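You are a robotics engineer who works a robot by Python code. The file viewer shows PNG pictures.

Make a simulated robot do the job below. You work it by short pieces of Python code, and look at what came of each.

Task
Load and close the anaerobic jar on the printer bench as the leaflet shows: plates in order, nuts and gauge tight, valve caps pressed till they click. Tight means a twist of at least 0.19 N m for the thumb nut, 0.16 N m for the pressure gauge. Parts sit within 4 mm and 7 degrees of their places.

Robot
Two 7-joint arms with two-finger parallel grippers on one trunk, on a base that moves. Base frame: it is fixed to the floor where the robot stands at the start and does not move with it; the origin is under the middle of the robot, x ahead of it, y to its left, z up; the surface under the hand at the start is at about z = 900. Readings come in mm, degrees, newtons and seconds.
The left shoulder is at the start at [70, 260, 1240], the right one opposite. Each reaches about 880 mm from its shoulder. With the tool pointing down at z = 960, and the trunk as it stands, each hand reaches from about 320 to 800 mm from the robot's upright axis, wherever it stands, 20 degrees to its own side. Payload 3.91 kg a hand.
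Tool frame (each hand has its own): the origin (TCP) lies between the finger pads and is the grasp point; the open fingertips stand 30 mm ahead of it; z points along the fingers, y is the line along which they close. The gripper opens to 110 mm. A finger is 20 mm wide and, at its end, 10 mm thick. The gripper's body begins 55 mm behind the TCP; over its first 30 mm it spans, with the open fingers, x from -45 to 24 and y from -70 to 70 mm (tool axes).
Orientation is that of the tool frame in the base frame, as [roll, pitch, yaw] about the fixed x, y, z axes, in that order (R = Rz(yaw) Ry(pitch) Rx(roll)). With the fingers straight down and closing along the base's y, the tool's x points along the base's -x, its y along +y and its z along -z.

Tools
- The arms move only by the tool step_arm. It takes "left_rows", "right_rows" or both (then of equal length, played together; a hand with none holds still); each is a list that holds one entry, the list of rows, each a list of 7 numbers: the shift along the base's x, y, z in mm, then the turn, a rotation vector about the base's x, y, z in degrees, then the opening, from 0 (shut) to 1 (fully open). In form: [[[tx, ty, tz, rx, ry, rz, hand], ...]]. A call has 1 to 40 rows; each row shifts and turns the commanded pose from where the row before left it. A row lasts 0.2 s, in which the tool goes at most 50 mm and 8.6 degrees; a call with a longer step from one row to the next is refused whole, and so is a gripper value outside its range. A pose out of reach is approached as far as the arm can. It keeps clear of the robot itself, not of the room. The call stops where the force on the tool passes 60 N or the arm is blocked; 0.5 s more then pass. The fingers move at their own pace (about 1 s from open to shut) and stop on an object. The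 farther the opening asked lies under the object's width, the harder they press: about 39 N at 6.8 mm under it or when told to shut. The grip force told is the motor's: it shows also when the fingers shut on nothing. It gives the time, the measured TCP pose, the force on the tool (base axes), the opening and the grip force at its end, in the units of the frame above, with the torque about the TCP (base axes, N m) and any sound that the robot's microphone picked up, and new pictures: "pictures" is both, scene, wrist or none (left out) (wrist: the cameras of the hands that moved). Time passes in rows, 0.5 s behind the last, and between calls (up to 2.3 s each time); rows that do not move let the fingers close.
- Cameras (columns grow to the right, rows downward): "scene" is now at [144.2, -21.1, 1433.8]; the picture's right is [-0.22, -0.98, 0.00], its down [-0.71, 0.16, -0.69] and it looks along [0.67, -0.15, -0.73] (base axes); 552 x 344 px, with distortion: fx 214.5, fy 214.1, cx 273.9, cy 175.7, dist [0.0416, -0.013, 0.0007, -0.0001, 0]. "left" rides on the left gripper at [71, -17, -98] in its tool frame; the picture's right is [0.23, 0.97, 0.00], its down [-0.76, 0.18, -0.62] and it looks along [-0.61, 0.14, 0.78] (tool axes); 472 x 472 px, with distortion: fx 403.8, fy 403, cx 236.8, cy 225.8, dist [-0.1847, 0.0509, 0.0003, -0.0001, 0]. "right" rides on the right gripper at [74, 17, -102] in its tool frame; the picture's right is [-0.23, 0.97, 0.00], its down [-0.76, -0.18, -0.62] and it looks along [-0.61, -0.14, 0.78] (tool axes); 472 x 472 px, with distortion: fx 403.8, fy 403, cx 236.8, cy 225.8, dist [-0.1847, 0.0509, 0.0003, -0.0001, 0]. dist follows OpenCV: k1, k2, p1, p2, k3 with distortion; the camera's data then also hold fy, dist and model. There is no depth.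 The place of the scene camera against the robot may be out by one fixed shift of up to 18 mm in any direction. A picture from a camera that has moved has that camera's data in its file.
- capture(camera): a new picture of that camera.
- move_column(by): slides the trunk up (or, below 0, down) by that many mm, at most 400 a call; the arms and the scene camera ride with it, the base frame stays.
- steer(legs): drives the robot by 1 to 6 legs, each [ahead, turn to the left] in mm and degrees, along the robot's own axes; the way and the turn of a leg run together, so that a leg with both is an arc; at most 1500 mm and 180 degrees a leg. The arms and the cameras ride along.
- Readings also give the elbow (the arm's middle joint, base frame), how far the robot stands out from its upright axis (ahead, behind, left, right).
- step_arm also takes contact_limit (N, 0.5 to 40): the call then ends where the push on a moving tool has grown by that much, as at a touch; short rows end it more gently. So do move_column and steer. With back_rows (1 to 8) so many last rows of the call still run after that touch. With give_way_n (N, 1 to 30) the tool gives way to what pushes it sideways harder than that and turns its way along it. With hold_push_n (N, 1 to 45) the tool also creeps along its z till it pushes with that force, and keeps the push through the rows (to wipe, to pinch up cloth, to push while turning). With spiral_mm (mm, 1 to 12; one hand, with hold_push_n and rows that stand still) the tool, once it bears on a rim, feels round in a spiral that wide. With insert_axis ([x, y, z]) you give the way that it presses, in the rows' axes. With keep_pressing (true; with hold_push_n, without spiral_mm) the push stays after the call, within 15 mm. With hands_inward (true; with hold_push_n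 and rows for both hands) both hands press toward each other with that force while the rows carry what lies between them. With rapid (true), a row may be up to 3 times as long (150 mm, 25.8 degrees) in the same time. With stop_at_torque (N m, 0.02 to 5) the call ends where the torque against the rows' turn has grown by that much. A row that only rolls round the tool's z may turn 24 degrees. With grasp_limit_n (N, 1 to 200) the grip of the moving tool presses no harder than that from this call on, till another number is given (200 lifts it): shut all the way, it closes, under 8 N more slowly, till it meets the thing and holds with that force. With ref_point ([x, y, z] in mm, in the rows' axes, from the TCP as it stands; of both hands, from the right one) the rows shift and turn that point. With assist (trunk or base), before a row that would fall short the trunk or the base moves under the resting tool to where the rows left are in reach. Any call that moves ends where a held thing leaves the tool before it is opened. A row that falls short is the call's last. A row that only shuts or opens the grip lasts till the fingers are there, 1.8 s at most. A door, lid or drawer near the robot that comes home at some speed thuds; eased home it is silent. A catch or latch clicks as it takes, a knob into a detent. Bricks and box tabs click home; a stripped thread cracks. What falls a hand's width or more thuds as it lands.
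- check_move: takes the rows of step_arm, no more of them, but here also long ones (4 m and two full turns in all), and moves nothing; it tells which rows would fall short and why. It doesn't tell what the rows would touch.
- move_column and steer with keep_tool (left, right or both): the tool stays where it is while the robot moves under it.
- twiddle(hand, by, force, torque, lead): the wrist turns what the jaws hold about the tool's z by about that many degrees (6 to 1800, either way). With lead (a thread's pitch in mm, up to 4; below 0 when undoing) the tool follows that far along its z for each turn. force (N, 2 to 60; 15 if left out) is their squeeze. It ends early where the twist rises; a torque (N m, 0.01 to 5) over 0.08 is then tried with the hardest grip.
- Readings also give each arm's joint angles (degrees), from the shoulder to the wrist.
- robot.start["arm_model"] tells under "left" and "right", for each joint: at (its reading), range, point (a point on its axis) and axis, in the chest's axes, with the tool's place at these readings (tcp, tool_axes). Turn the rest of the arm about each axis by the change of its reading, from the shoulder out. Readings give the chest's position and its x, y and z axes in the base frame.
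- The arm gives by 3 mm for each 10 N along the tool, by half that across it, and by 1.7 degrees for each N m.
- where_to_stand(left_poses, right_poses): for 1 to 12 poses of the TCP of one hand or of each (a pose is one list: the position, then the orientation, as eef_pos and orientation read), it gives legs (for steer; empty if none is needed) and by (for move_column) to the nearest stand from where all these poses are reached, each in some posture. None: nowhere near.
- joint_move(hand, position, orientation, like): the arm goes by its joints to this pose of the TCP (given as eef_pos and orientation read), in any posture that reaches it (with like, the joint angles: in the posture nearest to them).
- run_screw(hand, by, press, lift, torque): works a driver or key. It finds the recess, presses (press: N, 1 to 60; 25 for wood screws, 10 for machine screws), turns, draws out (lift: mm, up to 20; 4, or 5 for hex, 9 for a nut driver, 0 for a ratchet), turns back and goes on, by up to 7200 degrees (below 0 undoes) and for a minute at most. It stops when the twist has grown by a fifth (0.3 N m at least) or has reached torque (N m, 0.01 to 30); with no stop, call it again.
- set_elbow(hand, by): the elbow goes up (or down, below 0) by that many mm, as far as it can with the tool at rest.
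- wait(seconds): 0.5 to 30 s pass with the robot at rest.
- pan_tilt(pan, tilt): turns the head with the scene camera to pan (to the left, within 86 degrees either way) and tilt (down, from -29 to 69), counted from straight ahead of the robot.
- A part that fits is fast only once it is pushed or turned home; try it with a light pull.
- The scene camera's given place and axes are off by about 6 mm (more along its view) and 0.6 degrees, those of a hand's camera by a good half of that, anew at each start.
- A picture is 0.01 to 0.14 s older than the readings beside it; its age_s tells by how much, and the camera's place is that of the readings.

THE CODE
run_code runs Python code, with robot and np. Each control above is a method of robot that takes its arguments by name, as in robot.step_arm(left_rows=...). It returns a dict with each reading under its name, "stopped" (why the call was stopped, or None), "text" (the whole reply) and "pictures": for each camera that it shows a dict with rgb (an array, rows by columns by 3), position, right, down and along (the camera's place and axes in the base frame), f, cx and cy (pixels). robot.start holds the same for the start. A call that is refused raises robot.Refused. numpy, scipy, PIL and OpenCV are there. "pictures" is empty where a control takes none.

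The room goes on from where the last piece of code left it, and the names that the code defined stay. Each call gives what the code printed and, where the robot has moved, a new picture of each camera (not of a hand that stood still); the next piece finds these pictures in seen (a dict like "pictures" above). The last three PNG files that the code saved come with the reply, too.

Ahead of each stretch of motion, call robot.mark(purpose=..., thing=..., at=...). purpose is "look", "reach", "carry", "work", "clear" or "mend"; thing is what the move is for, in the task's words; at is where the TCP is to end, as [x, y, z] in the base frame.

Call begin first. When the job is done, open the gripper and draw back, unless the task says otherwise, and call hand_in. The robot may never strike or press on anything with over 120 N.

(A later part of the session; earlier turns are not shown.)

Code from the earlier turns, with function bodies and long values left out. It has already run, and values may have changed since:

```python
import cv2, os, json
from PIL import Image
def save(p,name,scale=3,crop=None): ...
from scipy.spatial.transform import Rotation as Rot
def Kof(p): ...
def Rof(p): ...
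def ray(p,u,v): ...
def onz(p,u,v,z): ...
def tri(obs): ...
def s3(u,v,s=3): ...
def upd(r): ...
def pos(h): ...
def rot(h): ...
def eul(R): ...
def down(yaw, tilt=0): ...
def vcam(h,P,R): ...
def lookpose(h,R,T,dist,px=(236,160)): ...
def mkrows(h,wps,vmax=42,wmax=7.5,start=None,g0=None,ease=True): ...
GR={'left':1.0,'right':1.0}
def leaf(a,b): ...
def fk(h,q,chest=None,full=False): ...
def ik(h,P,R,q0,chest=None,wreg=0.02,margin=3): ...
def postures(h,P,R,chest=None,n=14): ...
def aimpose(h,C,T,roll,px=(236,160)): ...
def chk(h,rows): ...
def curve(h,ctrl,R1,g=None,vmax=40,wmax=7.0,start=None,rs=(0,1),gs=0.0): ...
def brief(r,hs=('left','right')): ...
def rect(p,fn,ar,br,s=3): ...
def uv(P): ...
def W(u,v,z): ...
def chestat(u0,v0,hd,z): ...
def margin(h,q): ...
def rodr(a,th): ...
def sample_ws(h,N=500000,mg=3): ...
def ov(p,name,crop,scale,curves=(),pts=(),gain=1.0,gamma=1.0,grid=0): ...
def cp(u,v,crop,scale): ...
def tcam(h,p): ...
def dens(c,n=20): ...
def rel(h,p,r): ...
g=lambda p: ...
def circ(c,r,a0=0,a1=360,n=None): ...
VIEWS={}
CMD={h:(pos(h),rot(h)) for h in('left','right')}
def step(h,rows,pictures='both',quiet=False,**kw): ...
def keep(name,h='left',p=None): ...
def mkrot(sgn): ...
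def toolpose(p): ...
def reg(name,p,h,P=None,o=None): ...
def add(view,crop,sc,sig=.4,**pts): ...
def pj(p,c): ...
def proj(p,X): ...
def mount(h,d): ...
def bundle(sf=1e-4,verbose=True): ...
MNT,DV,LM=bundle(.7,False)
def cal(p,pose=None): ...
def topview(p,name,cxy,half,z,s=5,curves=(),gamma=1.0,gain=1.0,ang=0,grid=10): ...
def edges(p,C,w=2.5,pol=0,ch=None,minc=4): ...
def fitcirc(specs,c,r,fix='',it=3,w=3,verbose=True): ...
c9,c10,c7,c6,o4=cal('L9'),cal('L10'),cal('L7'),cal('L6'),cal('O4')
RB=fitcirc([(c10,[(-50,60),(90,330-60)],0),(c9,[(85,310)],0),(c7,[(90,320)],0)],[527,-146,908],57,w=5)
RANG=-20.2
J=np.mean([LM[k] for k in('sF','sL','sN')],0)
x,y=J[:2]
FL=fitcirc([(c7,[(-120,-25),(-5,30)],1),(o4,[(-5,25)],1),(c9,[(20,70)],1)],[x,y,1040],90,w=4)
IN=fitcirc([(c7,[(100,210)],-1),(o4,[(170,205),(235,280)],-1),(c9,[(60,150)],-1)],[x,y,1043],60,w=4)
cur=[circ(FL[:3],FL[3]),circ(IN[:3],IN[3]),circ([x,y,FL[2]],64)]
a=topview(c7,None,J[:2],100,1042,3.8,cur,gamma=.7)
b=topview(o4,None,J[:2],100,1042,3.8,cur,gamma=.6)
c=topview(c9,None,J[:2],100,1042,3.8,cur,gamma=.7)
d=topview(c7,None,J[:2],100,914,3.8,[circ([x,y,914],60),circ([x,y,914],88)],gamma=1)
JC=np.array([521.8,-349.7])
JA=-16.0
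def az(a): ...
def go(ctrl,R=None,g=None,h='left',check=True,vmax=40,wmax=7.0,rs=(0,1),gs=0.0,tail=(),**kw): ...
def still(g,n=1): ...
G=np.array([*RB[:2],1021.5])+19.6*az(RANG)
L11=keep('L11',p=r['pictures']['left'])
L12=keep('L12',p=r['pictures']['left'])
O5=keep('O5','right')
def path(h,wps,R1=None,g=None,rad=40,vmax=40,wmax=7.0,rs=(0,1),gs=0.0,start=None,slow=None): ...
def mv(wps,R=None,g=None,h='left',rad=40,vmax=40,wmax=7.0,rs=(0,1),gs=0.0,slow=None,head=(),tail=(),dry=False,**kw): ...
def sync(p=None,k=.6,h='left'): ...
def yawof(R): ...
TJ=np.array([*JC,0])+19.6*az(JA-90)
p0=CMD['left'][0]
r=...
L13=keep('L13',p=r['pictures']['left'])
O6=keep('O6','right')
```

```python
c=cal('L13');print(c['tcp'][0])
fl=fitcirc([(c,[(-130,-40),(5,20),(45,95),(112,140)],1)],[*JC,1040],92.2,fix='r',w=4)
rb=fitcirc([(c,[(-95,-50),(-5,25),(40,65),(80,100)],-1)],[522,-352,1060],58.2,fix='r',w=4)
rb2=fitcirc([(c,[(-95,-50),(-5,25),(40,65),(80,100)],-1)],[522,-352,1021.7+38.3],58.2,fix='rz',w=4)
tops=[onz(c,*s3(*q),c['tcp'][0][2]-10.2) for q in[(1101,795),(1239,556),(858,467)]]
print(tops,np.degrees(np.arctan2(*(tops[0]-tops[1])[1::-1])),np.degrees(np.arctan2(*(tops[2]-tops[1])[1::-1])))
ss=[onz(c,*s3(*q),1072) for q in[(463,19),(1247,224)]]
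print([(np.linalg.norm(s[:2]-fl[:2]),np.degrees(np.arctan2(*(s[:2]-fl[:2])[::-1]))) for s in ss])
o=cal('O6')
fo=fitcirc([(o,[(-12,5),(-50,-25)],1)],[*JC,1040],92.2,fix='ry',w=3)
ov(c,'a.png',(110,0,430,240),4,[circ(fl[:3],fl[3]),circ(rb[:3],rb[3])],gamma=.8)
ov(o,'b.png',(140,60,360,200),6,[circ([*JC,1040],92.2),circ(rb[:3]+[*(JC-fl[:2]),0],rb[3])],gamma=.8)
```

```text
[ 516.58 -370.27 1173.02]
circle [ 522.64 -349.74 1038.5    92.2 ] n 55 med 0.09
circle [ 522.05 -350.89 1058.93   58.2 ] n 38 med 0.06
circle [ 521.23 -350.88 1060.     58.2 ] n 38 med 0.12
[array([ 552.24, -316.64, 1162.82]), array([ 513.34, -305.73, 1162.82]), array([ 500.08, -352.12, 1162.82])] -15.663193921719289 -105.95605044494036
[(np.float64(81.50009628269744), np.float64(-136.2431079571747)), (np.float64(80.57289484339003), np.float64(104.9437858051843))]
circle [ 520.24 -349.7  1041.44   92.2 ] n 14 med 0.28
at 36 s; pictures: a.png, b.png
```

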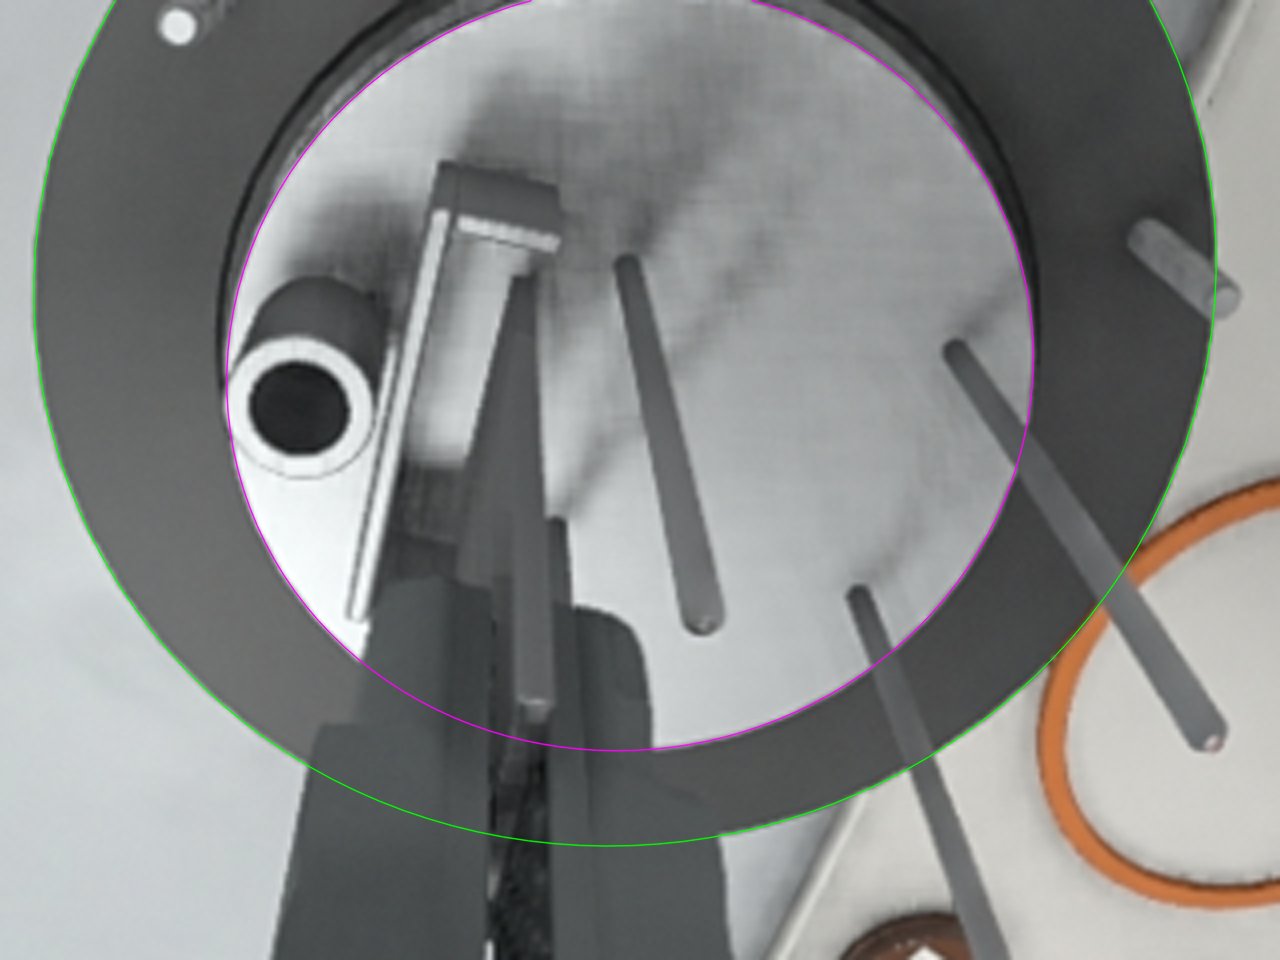

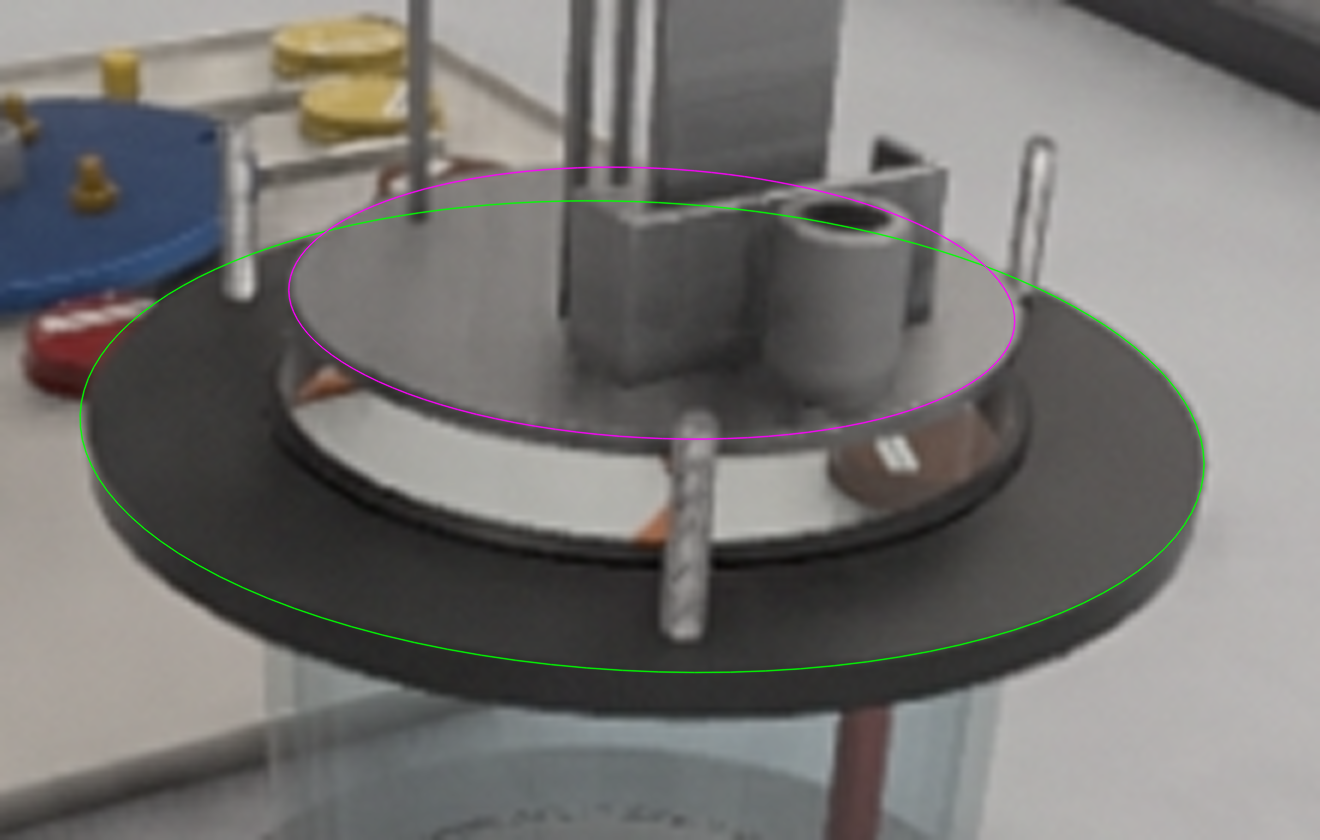

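```python
robot.mark(purpose='carry',thing='plate rack',at=[517,-369,1030])
rows=[[.6,1.2,-6,0,0,0,0]]+[[0,0,-13,0,0,0,0]]*10+[[0,0,-2.5,0,0,0,0]]*5
r=step('left',rows,contact_limit=5)
L14=keep('L14',p=r['pictures']['left']);O7=keep('O7','right')
save(L14,'a.png',3);save(O7,'b.png',4,(110,0,410,300))
```

```text
t=42.7 stopped=stopped in row 16 (left hand): the force on the tool changed by as much as was asked; the commanded pose now lies on the row's line, as far along as the tool got
 left: pos [517.6, -368.6, 1031.7] ori [179.8, -0.2, 164.3] F [-0.7, 0.1, -1.5] T [0.01, 0.02, -0.01] gap 3.3 gf 38.9 q [97.8, 0.3, -123.7, 84.0, -57.2, 11.3, -157.9]
 chest [96.6, -37.8, 1381.8] base [95.4, -36.1, -43.1]
  >> left joints allow a turn about the tool's z of: [20.0, -340.0]
  >> stopped in row 16 (left hand): the force on the tool changed by as much as was asked; the commanded pose now lies on the row's line, as far along as the tool got
  cmd [ 517.   -367.34 1025.5 ] meas-cmd [ 0.6  -1.26  6.2 ] rot [0.25 0.14 0.3 ]
at 43 s; pictures: scene, left, a.png, b.png
```

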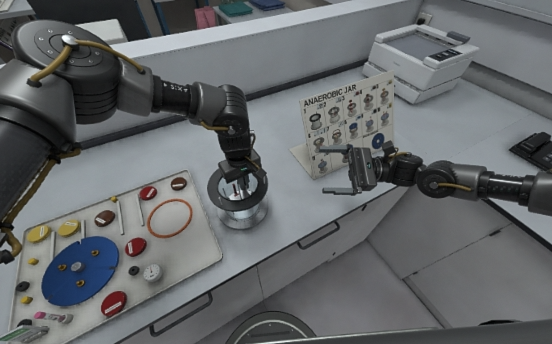

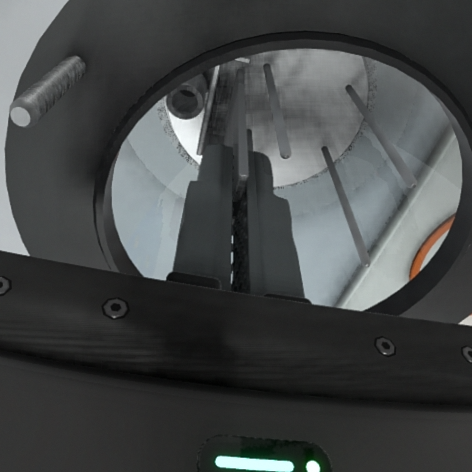

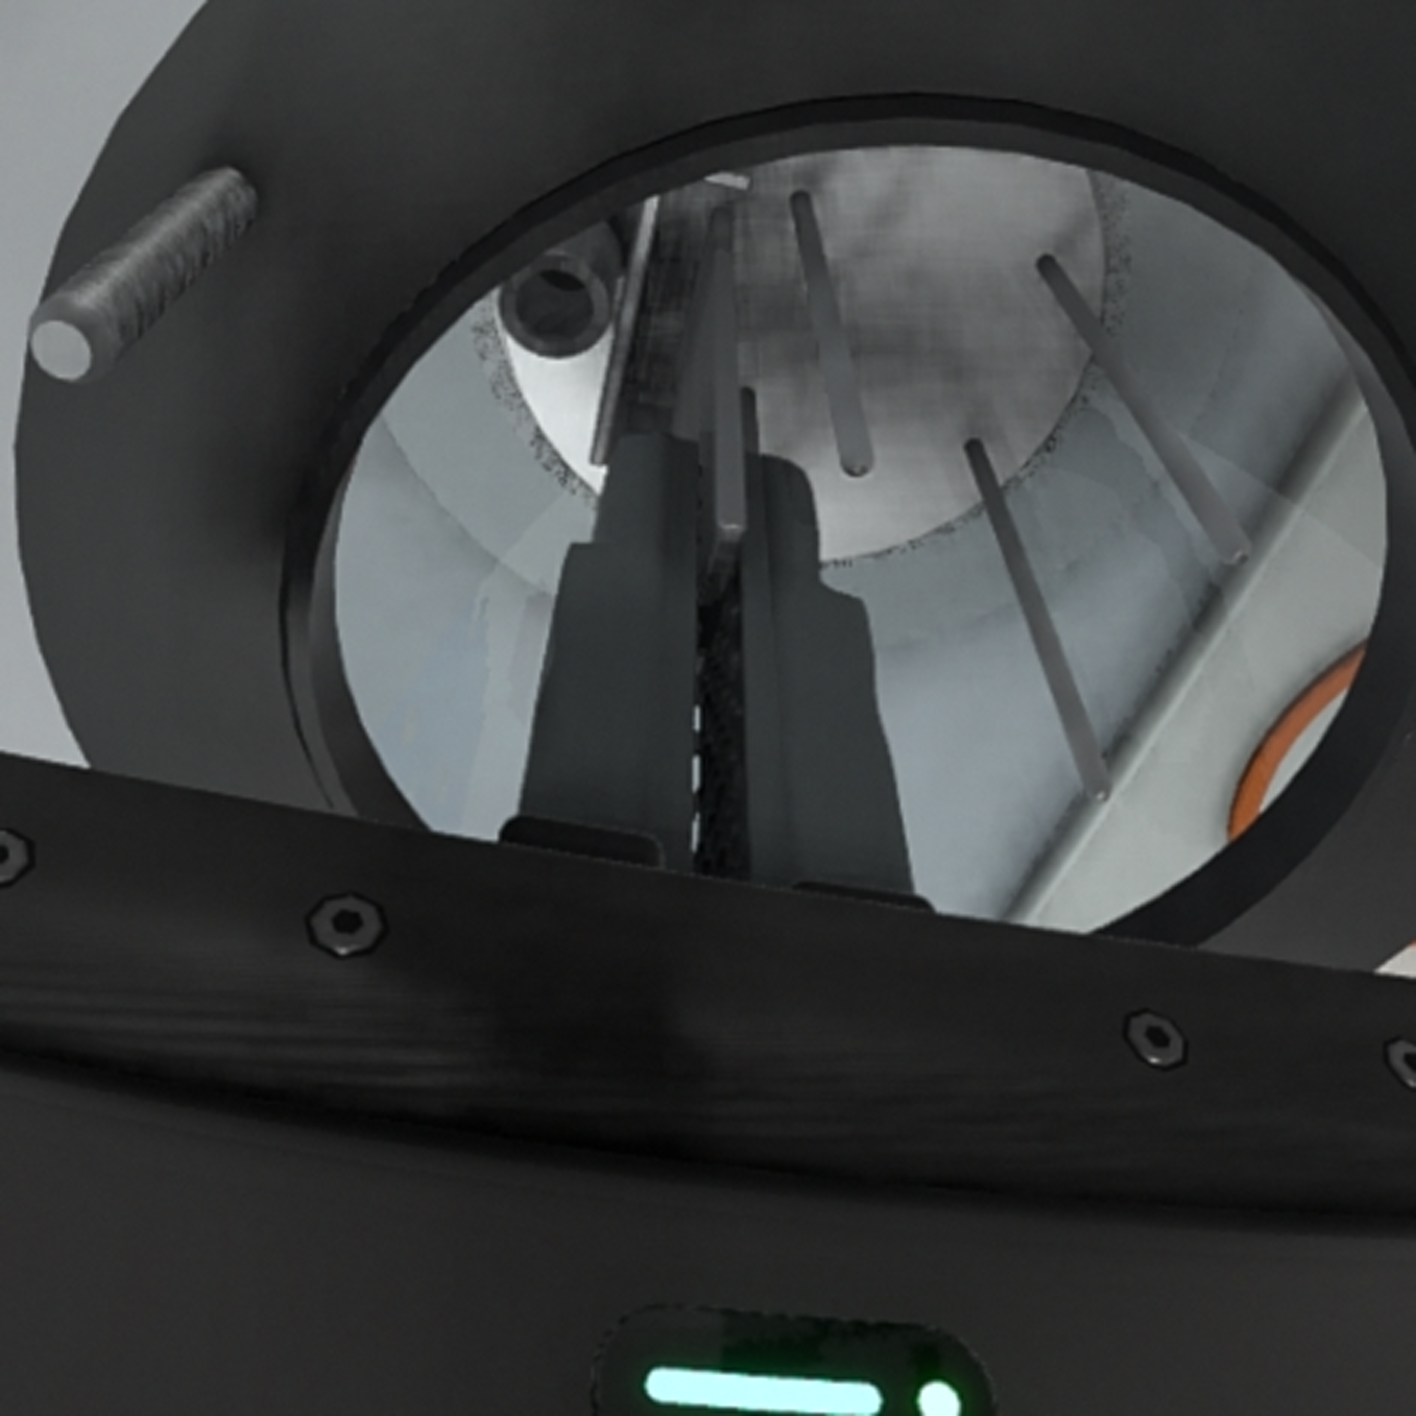

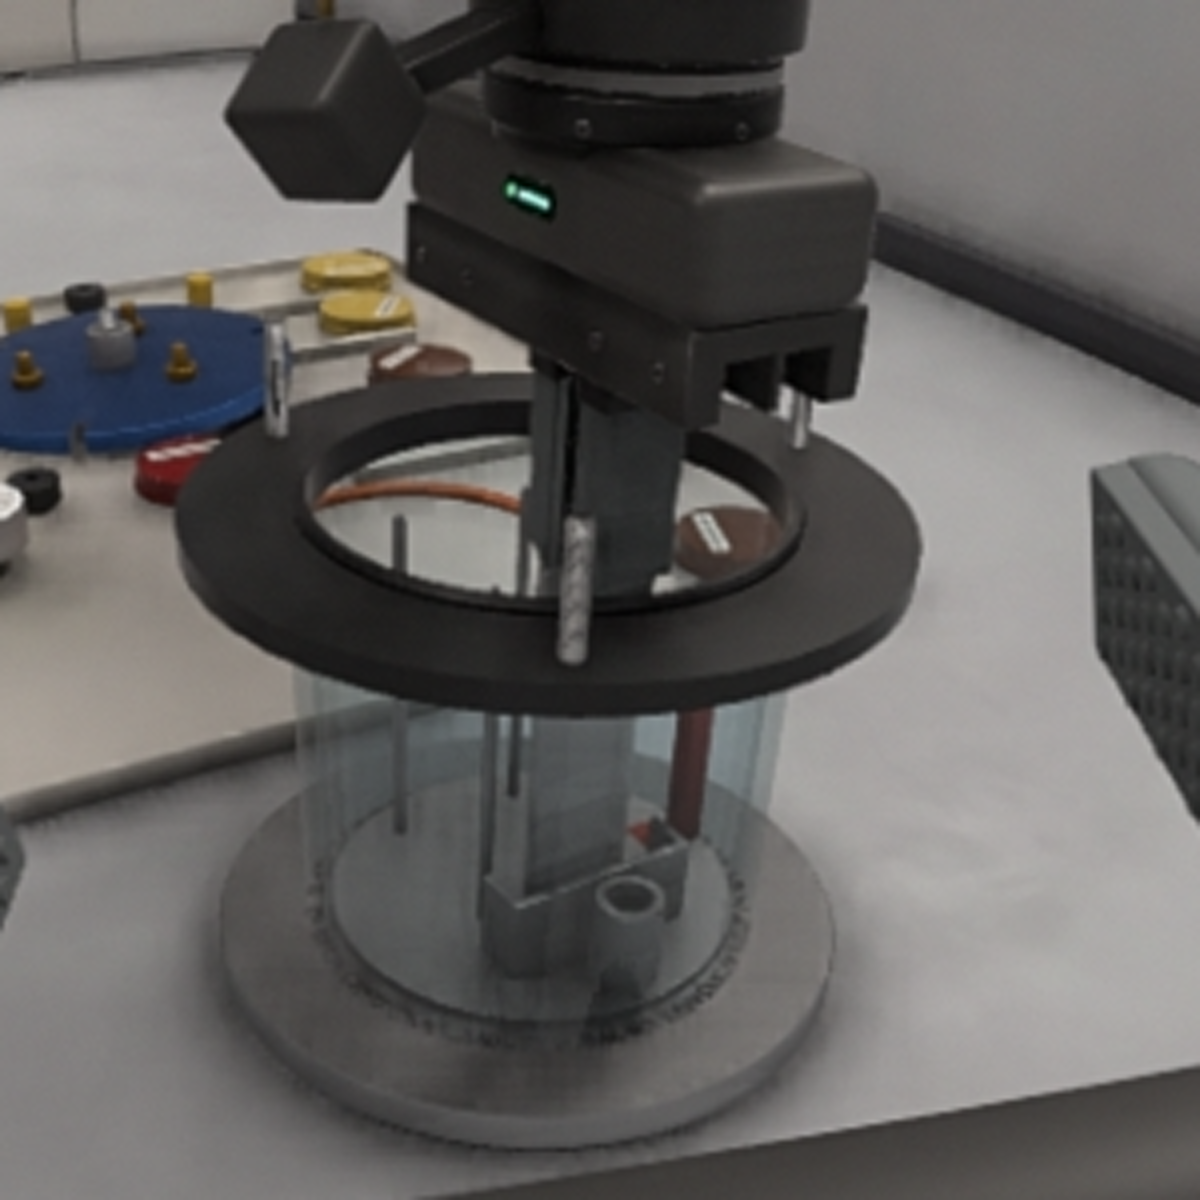

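```python
sync(L14,1.0)
c13=cal('L13');c11=cal('L11');c12=cal('L12')
RED=[1,-1,0]
r2=fitcirc([(c9,[(-60,120)],-1,RED),(c7,[(-90,80)],-1,RED),(c6,[(-90,80)],-1,RED),(c10,[(-20,90)],-1,RED)],[666,-30,918],27,w=5)
r3=fitcirc([(c9,[(-20,100)],-1,RED),(c6,[(-70,100)],-1,RED),(cal('L0'),[(-70,80)],-1,RED)],[556,80,918],27,w=5)
r1=fitcirc([(c13,[(-50,110)],-1,RED)],[821,-160,r2[2]],r2[3],fix='rz',w=6)
def cyl(c,r,z0): return [circ(c[:3],r),circ([c[0],c[1],z0],r+1)]
ims=[]
for cc,pl in[(c9,r2),(c10,r2),(c9,r3),(c13,r1),(o4,r3),(c12,r2)]:
    q=proj(cc,pl[:3])[0];ims.append(cv2.resize(ov(cc,None,(q[0]-38,q[1]-40,q[0]+38,q[1]+36),6,cyl(pl,pl[3],904.5)),(456,456)))
Image.fromarray(np.vstack([np.hstack(ims[:3]),np.hstack(ims[3:])])).save('a.png')
ct=cal(VIEWS['L10'],(np.zeros(3),Rot.identity()))
def sideview(p,o,ex,ey,ar,br,s,name=None,gamma=1,gain=1,grid=10):
    fn=lambda a,b:np.array(o,float)+a*np.array(ex,float)+b*np.array(ey,float)
    im=rect(p,fn,ar,br,s).astype(np.float32);im=np.clip(255*(np.clip(im*gain,0,255)/255)**gamma,0,255).astype(np.uint8).copy()
    for a in range(-(-ar[0]//grid)*grid,ar[1],grid): k=int((a-ar[0])*s);cv2.line(im,(k,0),(k,im.shape[0]),(255,255,0) if a else (255,0,0),1) if a%(2*grid)==0 and 0 else cv2.line(im,(k,0),(k,8),(255,255,0));cv2.putText(im,str(a),(k-10,20),0,.4,(255,255,0))
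    for b in range(-(-br[0]//grid)*grid,br[1],grid): k=int((br[1]-b)*s);cv2.line(im,(0,k),(8,k),(255,255,0));cv2.putText(im,str(b),(10,k+4),0,.4,(255,255,0))
    if name: Image.fromarray(im).save(name)
    return im
a=sideview(ct,[9.5,0,0],[0,1,0],[0,0,-1],(-45,45),(-40,70),7,gamma=.6)
o5=cal('O5');P,R=toolpose(L12)
b=sideview(o5,P+R.apply([10,0,0]),R.apply([0,-1,0]),R.apply([0,0,-1]),(-75,75),(-40,114),5,gamma=.6)
Image.fromarray(np.hstack([a,b[:770]])).save('b.png')
```

```text
circle [655.84 -31.48 918.56  26.52] n 208 med 0.14
circle [551.91  75.76 918.76  26.48] n 149 med 0.11
circle [ 814.02 -152.66  918.56   26.52] n 54 med 0.14
at 43 s; pictures: a.png, b.png
```

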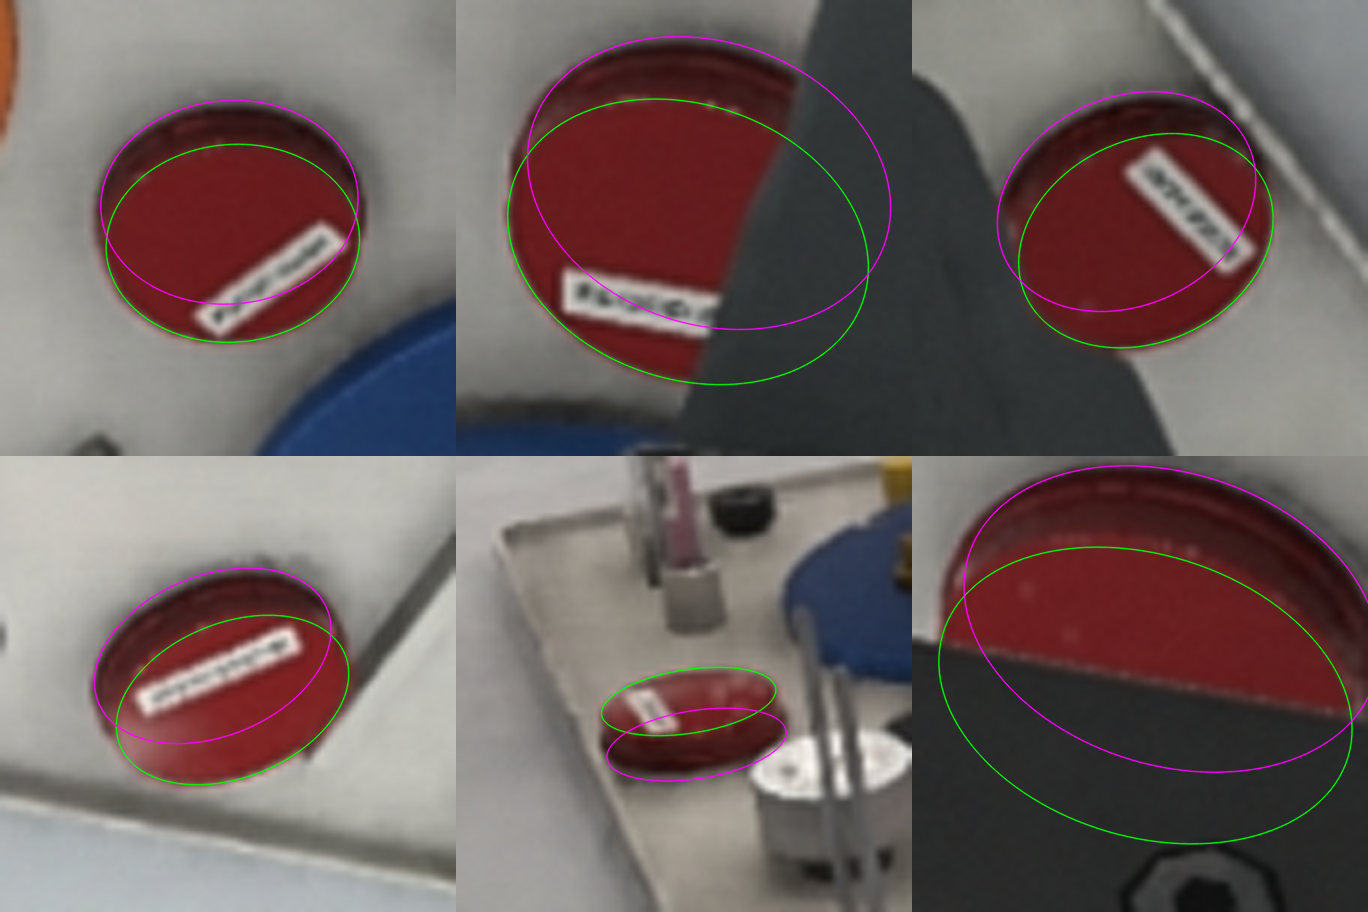

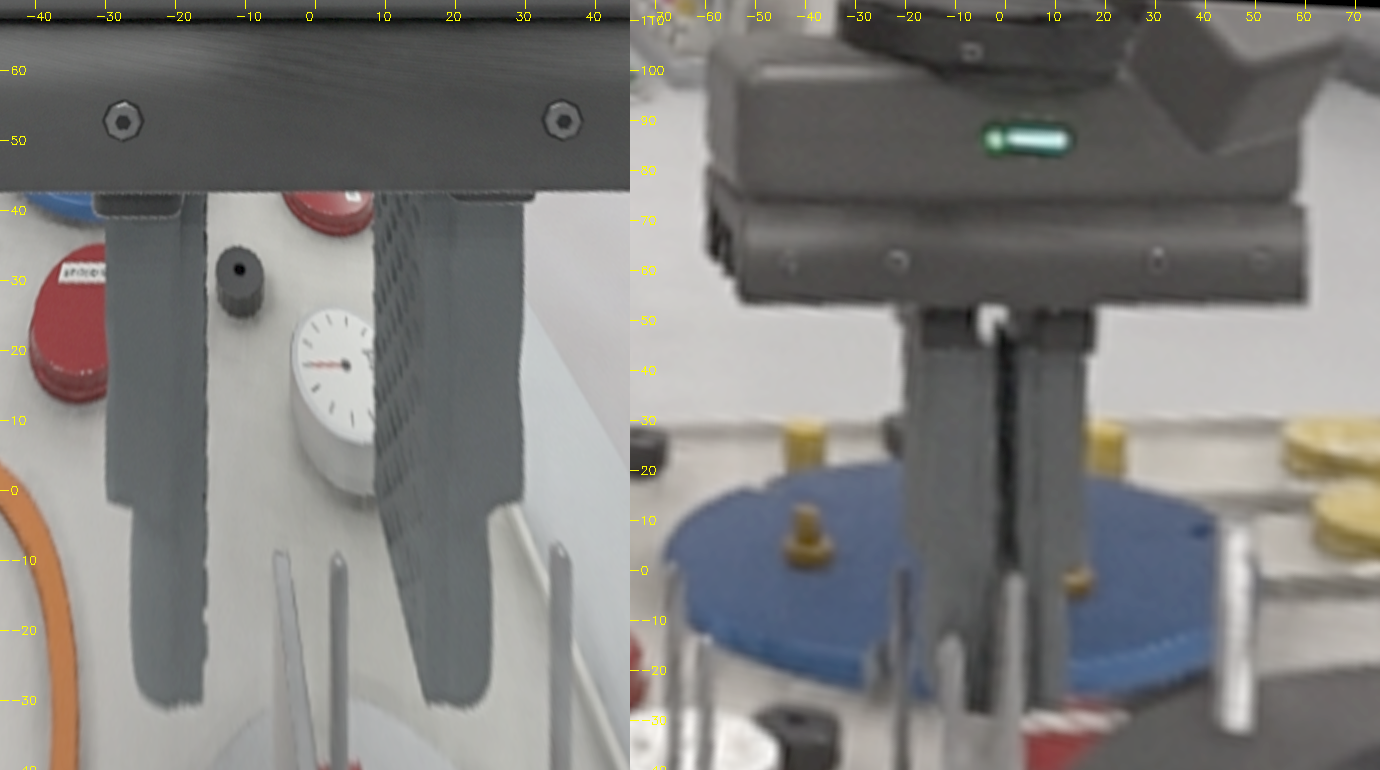

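```python
robot.mark(purpose='clear',thing='plate rack',at=[517,-369,1125])
r=step('left',still(22/110),quiet=True)
p0=CMD['left'][0]
r=mv([[p0[0],p0[1],1112]],None,vmax=35,slow=(20,0,15))
L15=keep('L15',p=r['pictures']['left']);O8=keep('O8','right')
save(L15,'a.png',3)
TC=W(675,230,0)
a=topview(c6,None,TC[:2],270,908,1.45,ang=-19-90,grid=50);b=topview(c7,None,TC[:2],270,908,1.45,ang=-19-90,grid=50)
Image.fromarray(np.hstack([a,b])).save('b.png')
```

```text
t=45.0 stopped=None
 left: pos [518.1, -366.1, 1111.4] ori [180.0, 0.1, 163.8] F [0.1, 0.4, 0.2] T [-0.03, 0.05, 0.01] gap 22.4 gf 0.1 q [106.4, 2.3, -119.5, 89.2, -61.4, 16.7, -156.1]
 chest [96.6, -37.3, 1381.9] base [95.4, -36.1, -43.1]
  >> left joints allow a turn about the tool's z of: [20.0, -330.0]
  cmd [ 517.52 -368.57 1112.  ] meas-cmd [ 0.58  2.47 -0.6 ] rot [-0.27 -0.19 -0.45]
at 45 s; pictures: scene, left, a.png, b.png
```

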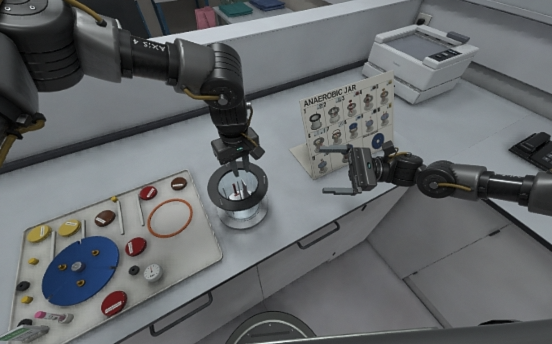

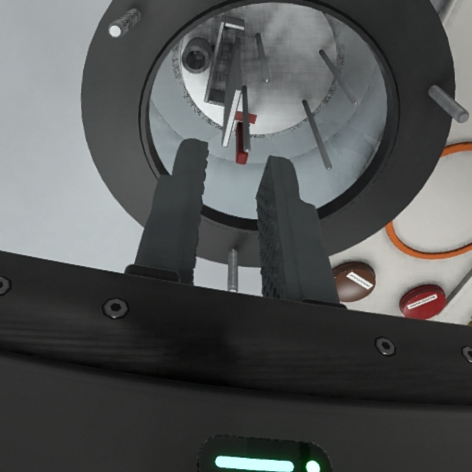

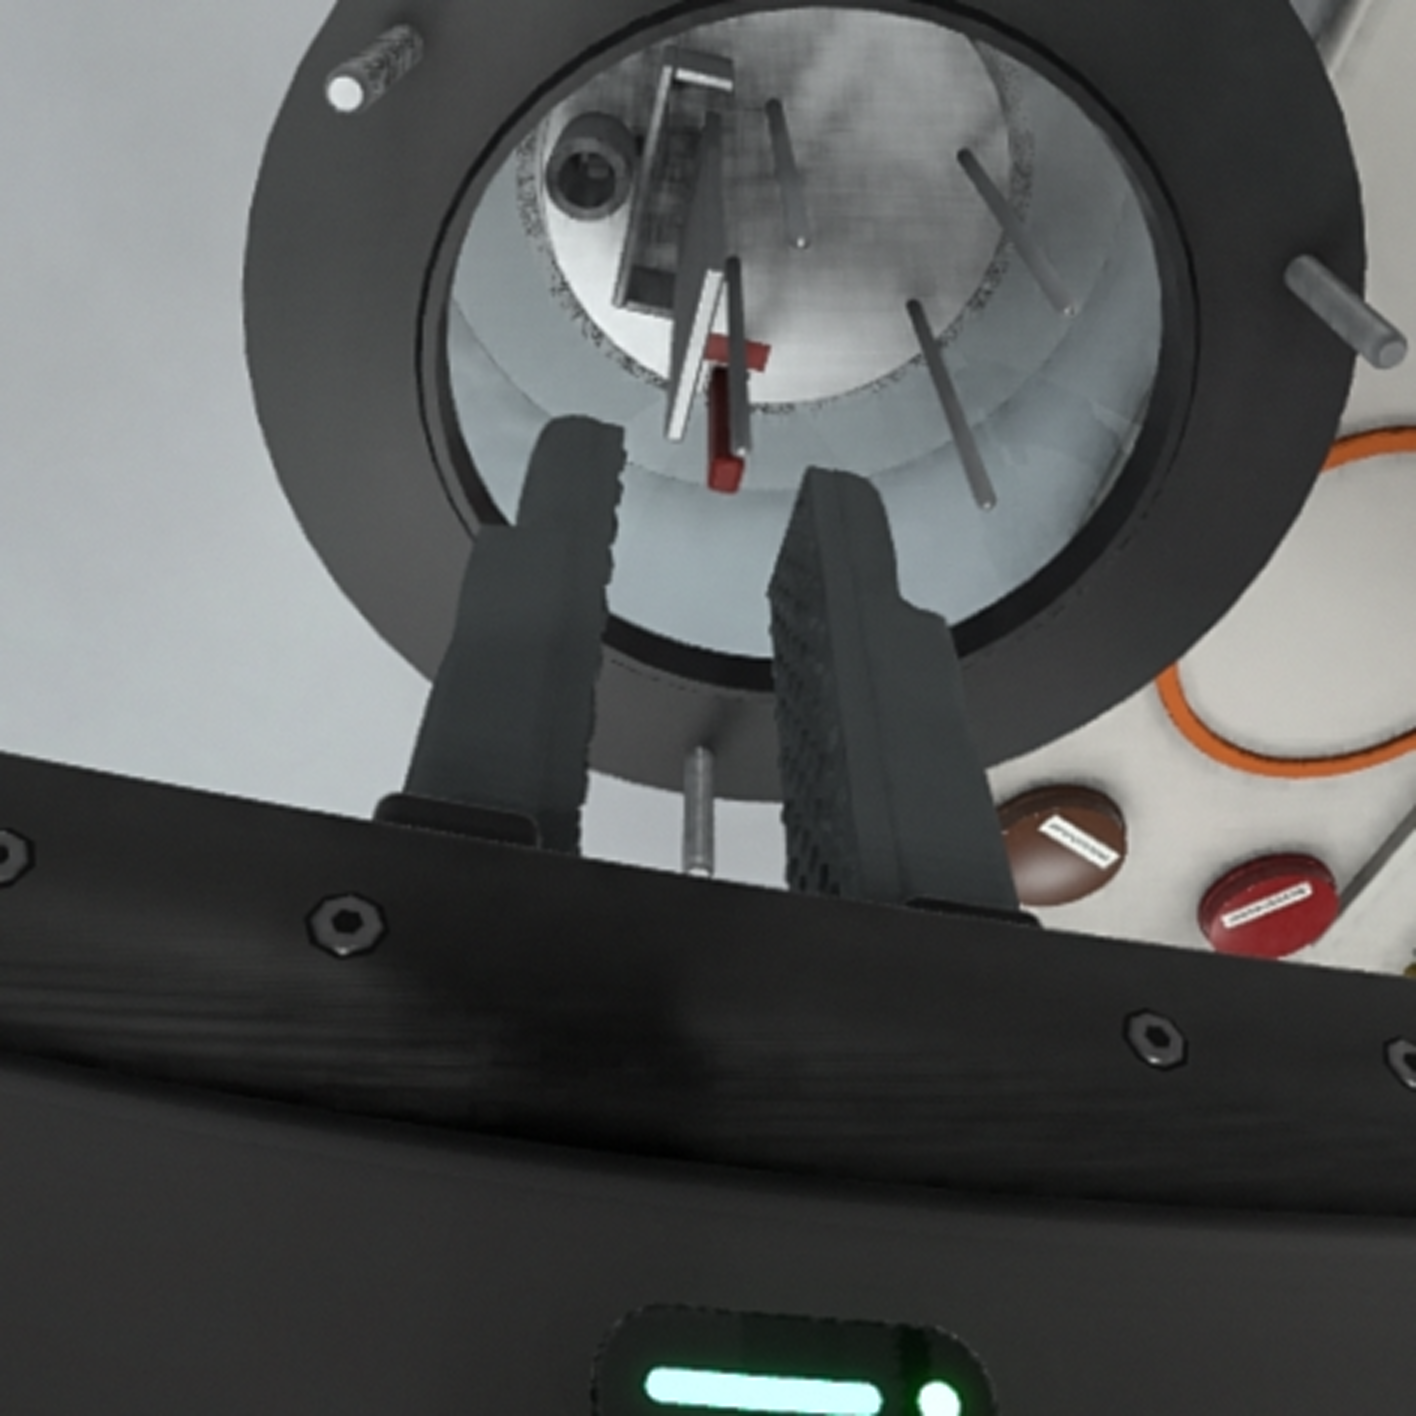

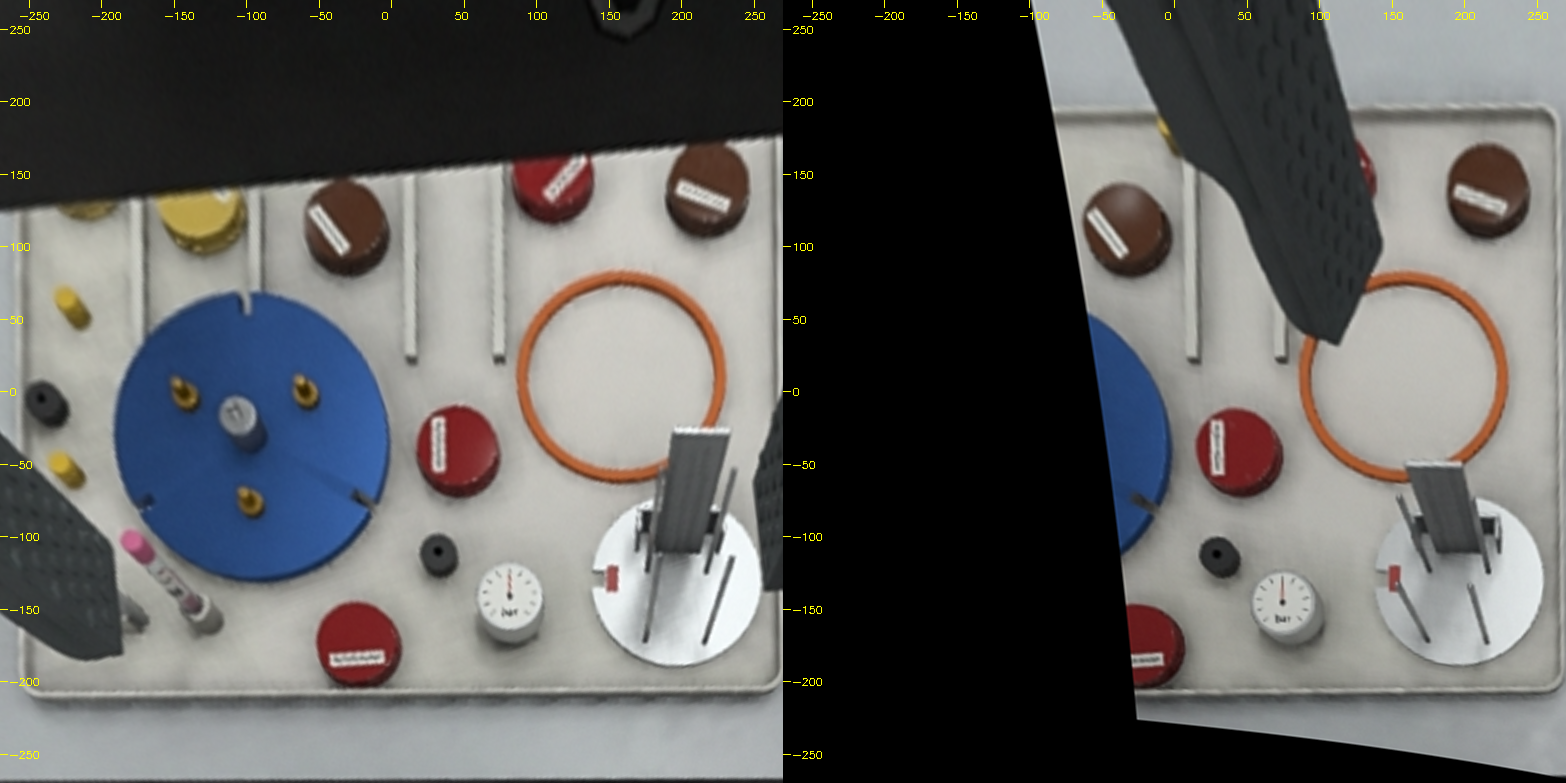

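```python
c=cal('L15');print(c['tcp'][0])
fl=fitcirc([(c,[(-130,-50),(45,100),(112,130)],1)],[*JC,1040],92.2,fix='r',w=5)
dz=fl[2]-1040
tops=np.array([onz(c,*s3(*q),1021.6+dz) for q in[(801,242),(1069,311),(988,504),(741,452)]])
print(tops,tops.mean(0)[:2]-fl[:2],18.2*az(JA+90),np.degrees(np.arctan2(*(tops[2]+tops[3]-tops[0]-tops[1])[1::-1])))
STK=JC+tops.mean(0)[:2]-fl[:2];print('stack',STK)
sync(L15,.4)
PLZ=941.0
def reach_plate(xy,yaw,thing,gap=72):
    p0=CMD['left'][0];G=np.array([xy[0],xy[1],PLZ])
    robot.mark(purpose='reach',thing=thing,at=G.tolist())
    d=G[:2]-p0[:2];d/=np.linalg.norm(d)
    wp=[[*(p0[:2]+d*130),1118],[G[0],G[1],1010],G]
    return mv(wp,down(yaw),g=gap/110,rad=[60,45],rs=(0,.8),gs=.1,slow=(0,25,14))
r=reach_plate(r2[:2],74,'red plate')
L16=keep('L16',p=r['pictures']['left']);c=cal('L16')
ov(c,'a.png',(90,30,400,300),4,cyl(r2,r2[3],905))
```

```text
[ 518.02 -366.2  1111.71]
circle [ 522.62 -349.19 1038.61   92.2 ] n 52 med 0.08
[[ 502.91 -349.24 1020.21]
 [ 516.46 -302.5  1020.21]
 [ 555.25 -313.83 1020.21]
 [ 542.18 -360.68 1020.21]] [ 6.58 17.63] [ 5.02 17.49  0.  ] -16.26389693226199
stack [ 528.38 -332.07]
t=49.0 stopped=None
 left: pos [655.2, -29.8, 940.9] ori [-180.0, 0.0, -106.0] F [0.2, -0.4, 0.3] T [-0.01, 0.0, -0.02] gap 72.4 gf 0.1 q [84.7, 54.6, -123.8, 110.6, -54.7, -15.5, -100.8]
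 chest [96.0, -36.8, 1381.7] base [95.4, -36.1, -43.1]
  >> left joints allow a turn about the tool's z of: [70.0, -270.0]
  cmd [655.84 -31.48 941.  ] meas-cmd [-0.64  1.68 -0.1 ] rot [-0. -0. -0.]
at 49 s; pictures: scene, left, a.png
```

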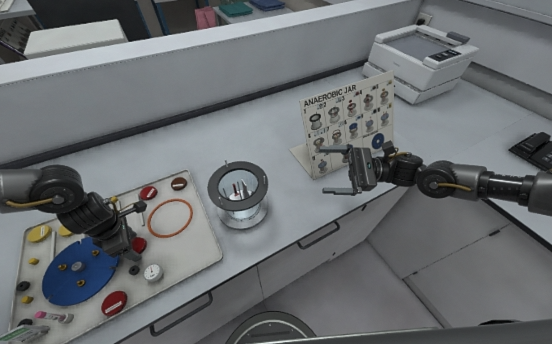

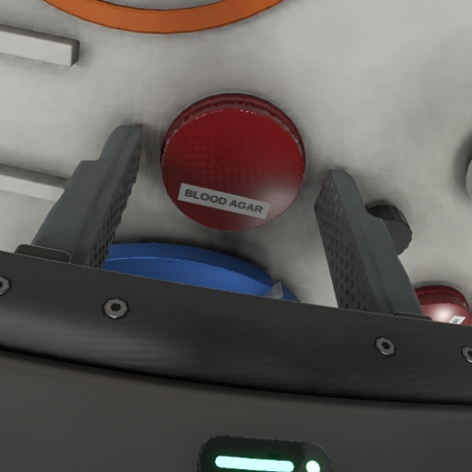

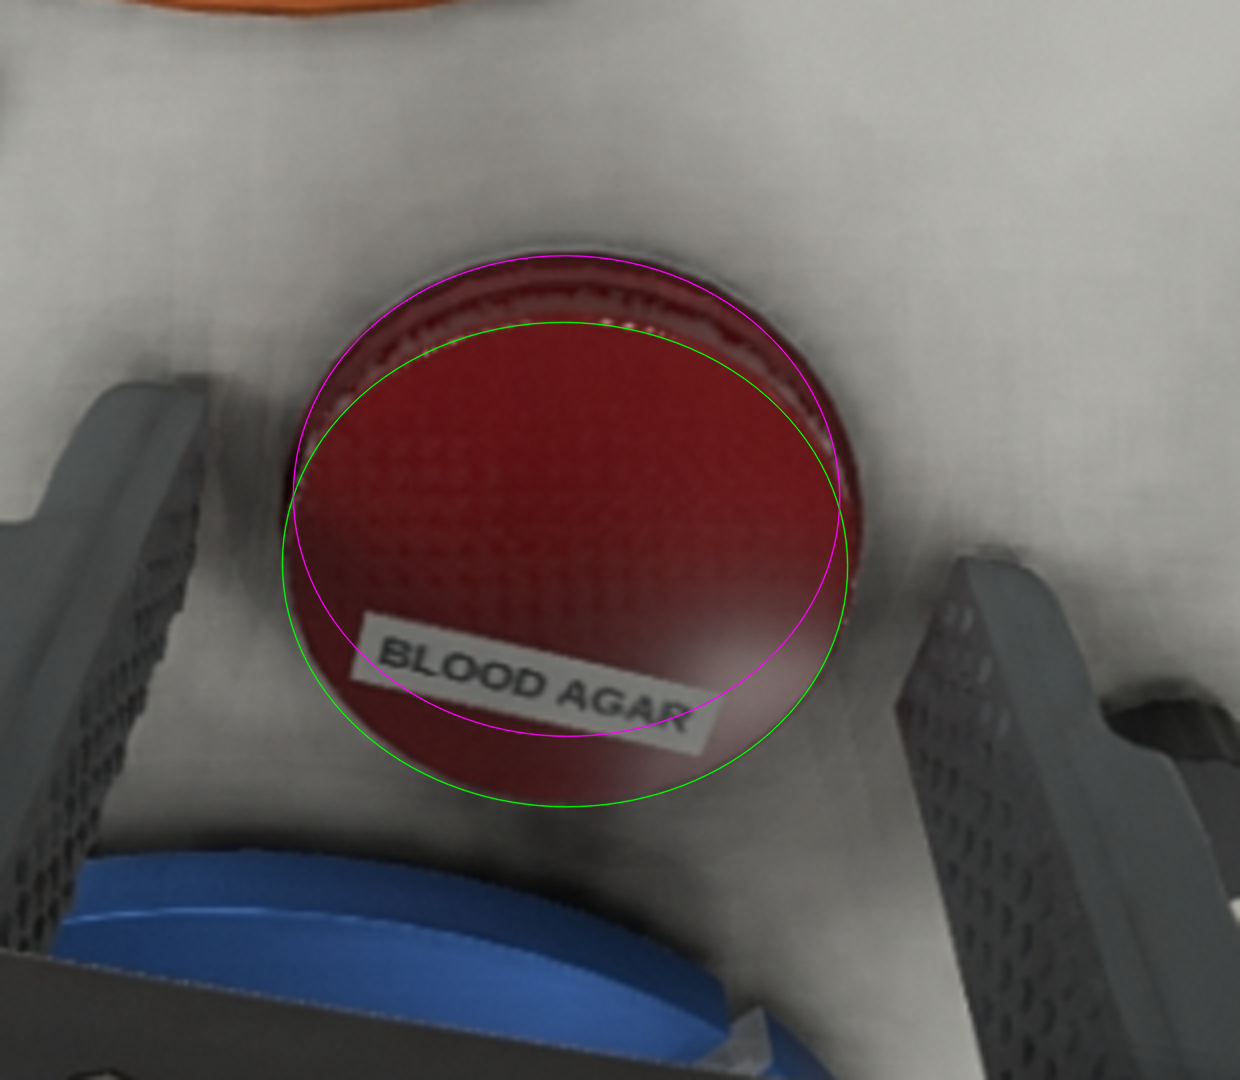

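```python
def carry_plate(thing,zend,stop=1068,z0=1005):
    p0=CMD['left'][0];S=np.array([*STK,stop]);d=p0[:2]-S[:2];d/=np.linalg.norm(d)
    robot.mark(purpose='carry',thing=thing,at=[*STK.tolist(),zend])
    wp=[[p0[0],p0[1],z0],[*(S[:2]+d*170),1128],[S[0],S[1],1128],S]
    return mv(wp,down(74),rad=[40,50,35],rs=(.1,.8),slow=(15,25,14))
r=step('left',still(0),grasp_limit_n=14)
L17=keep('L17',p=r['pictures']['left']);sync(L17,.4)
if 48<r['left_finger_gap']<58:
    r=carry_plate('red plate',991)
    L18=keep('L18',p=r['pictures']['left']);O9=keep('O9','right')
    save(L18,'a.png',3);save(O9,'b.png',4,(110,0,410,300))
```

```text
t=51.0 stopped=None
 left: pos [655.3, -29.9, 940.9] ori [-180.0, 0.0, -106.0] F [-0.5, -0.1, 0.2] T [0.0, -0.01, -0.02] gap 55.4 gf 11.8 q [84.7, 54.6, -123.7, 110.5, -54.8, -15.4, -100.8]
 chest [95.7, -37.2, 1381.7] base [95.4, -36.1, -43.1]
  >> left joints allow a turn about the tool's z of: [70.0, -270.0]
  cmd [655.84 -31.48 941.  ] meas-cmd [-0.54  1.58 -0.1 ] rot [-0. -0. -0.]
t=54.6 stopped=None
 left: pos [527.9, -330.6, 1066.9] ori [-180.0, 0.1, -106.0] F [-0.7, -0.5, -0.6] T [0.02, 0.01, 0.01] gap 55.4 gf 11.6 q [98.9, 8.2, -115.8, 93.5, -65.2, 7.4, -67.9]
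 chest [95.7, -38.2, 1382.3] base [95.4, -36.1, -43.1]
  >> left joints allow a turn about the tool's z of: [110.0, -240.0]
  cmd [ 528.38 -332.07 1068.  ] meas-cmd [-0.48  1.47 -1.1 ] rot [ 0.1  -0.03  0.  ]
at 55 s; pictures: scene, left, a.png, b.png
```

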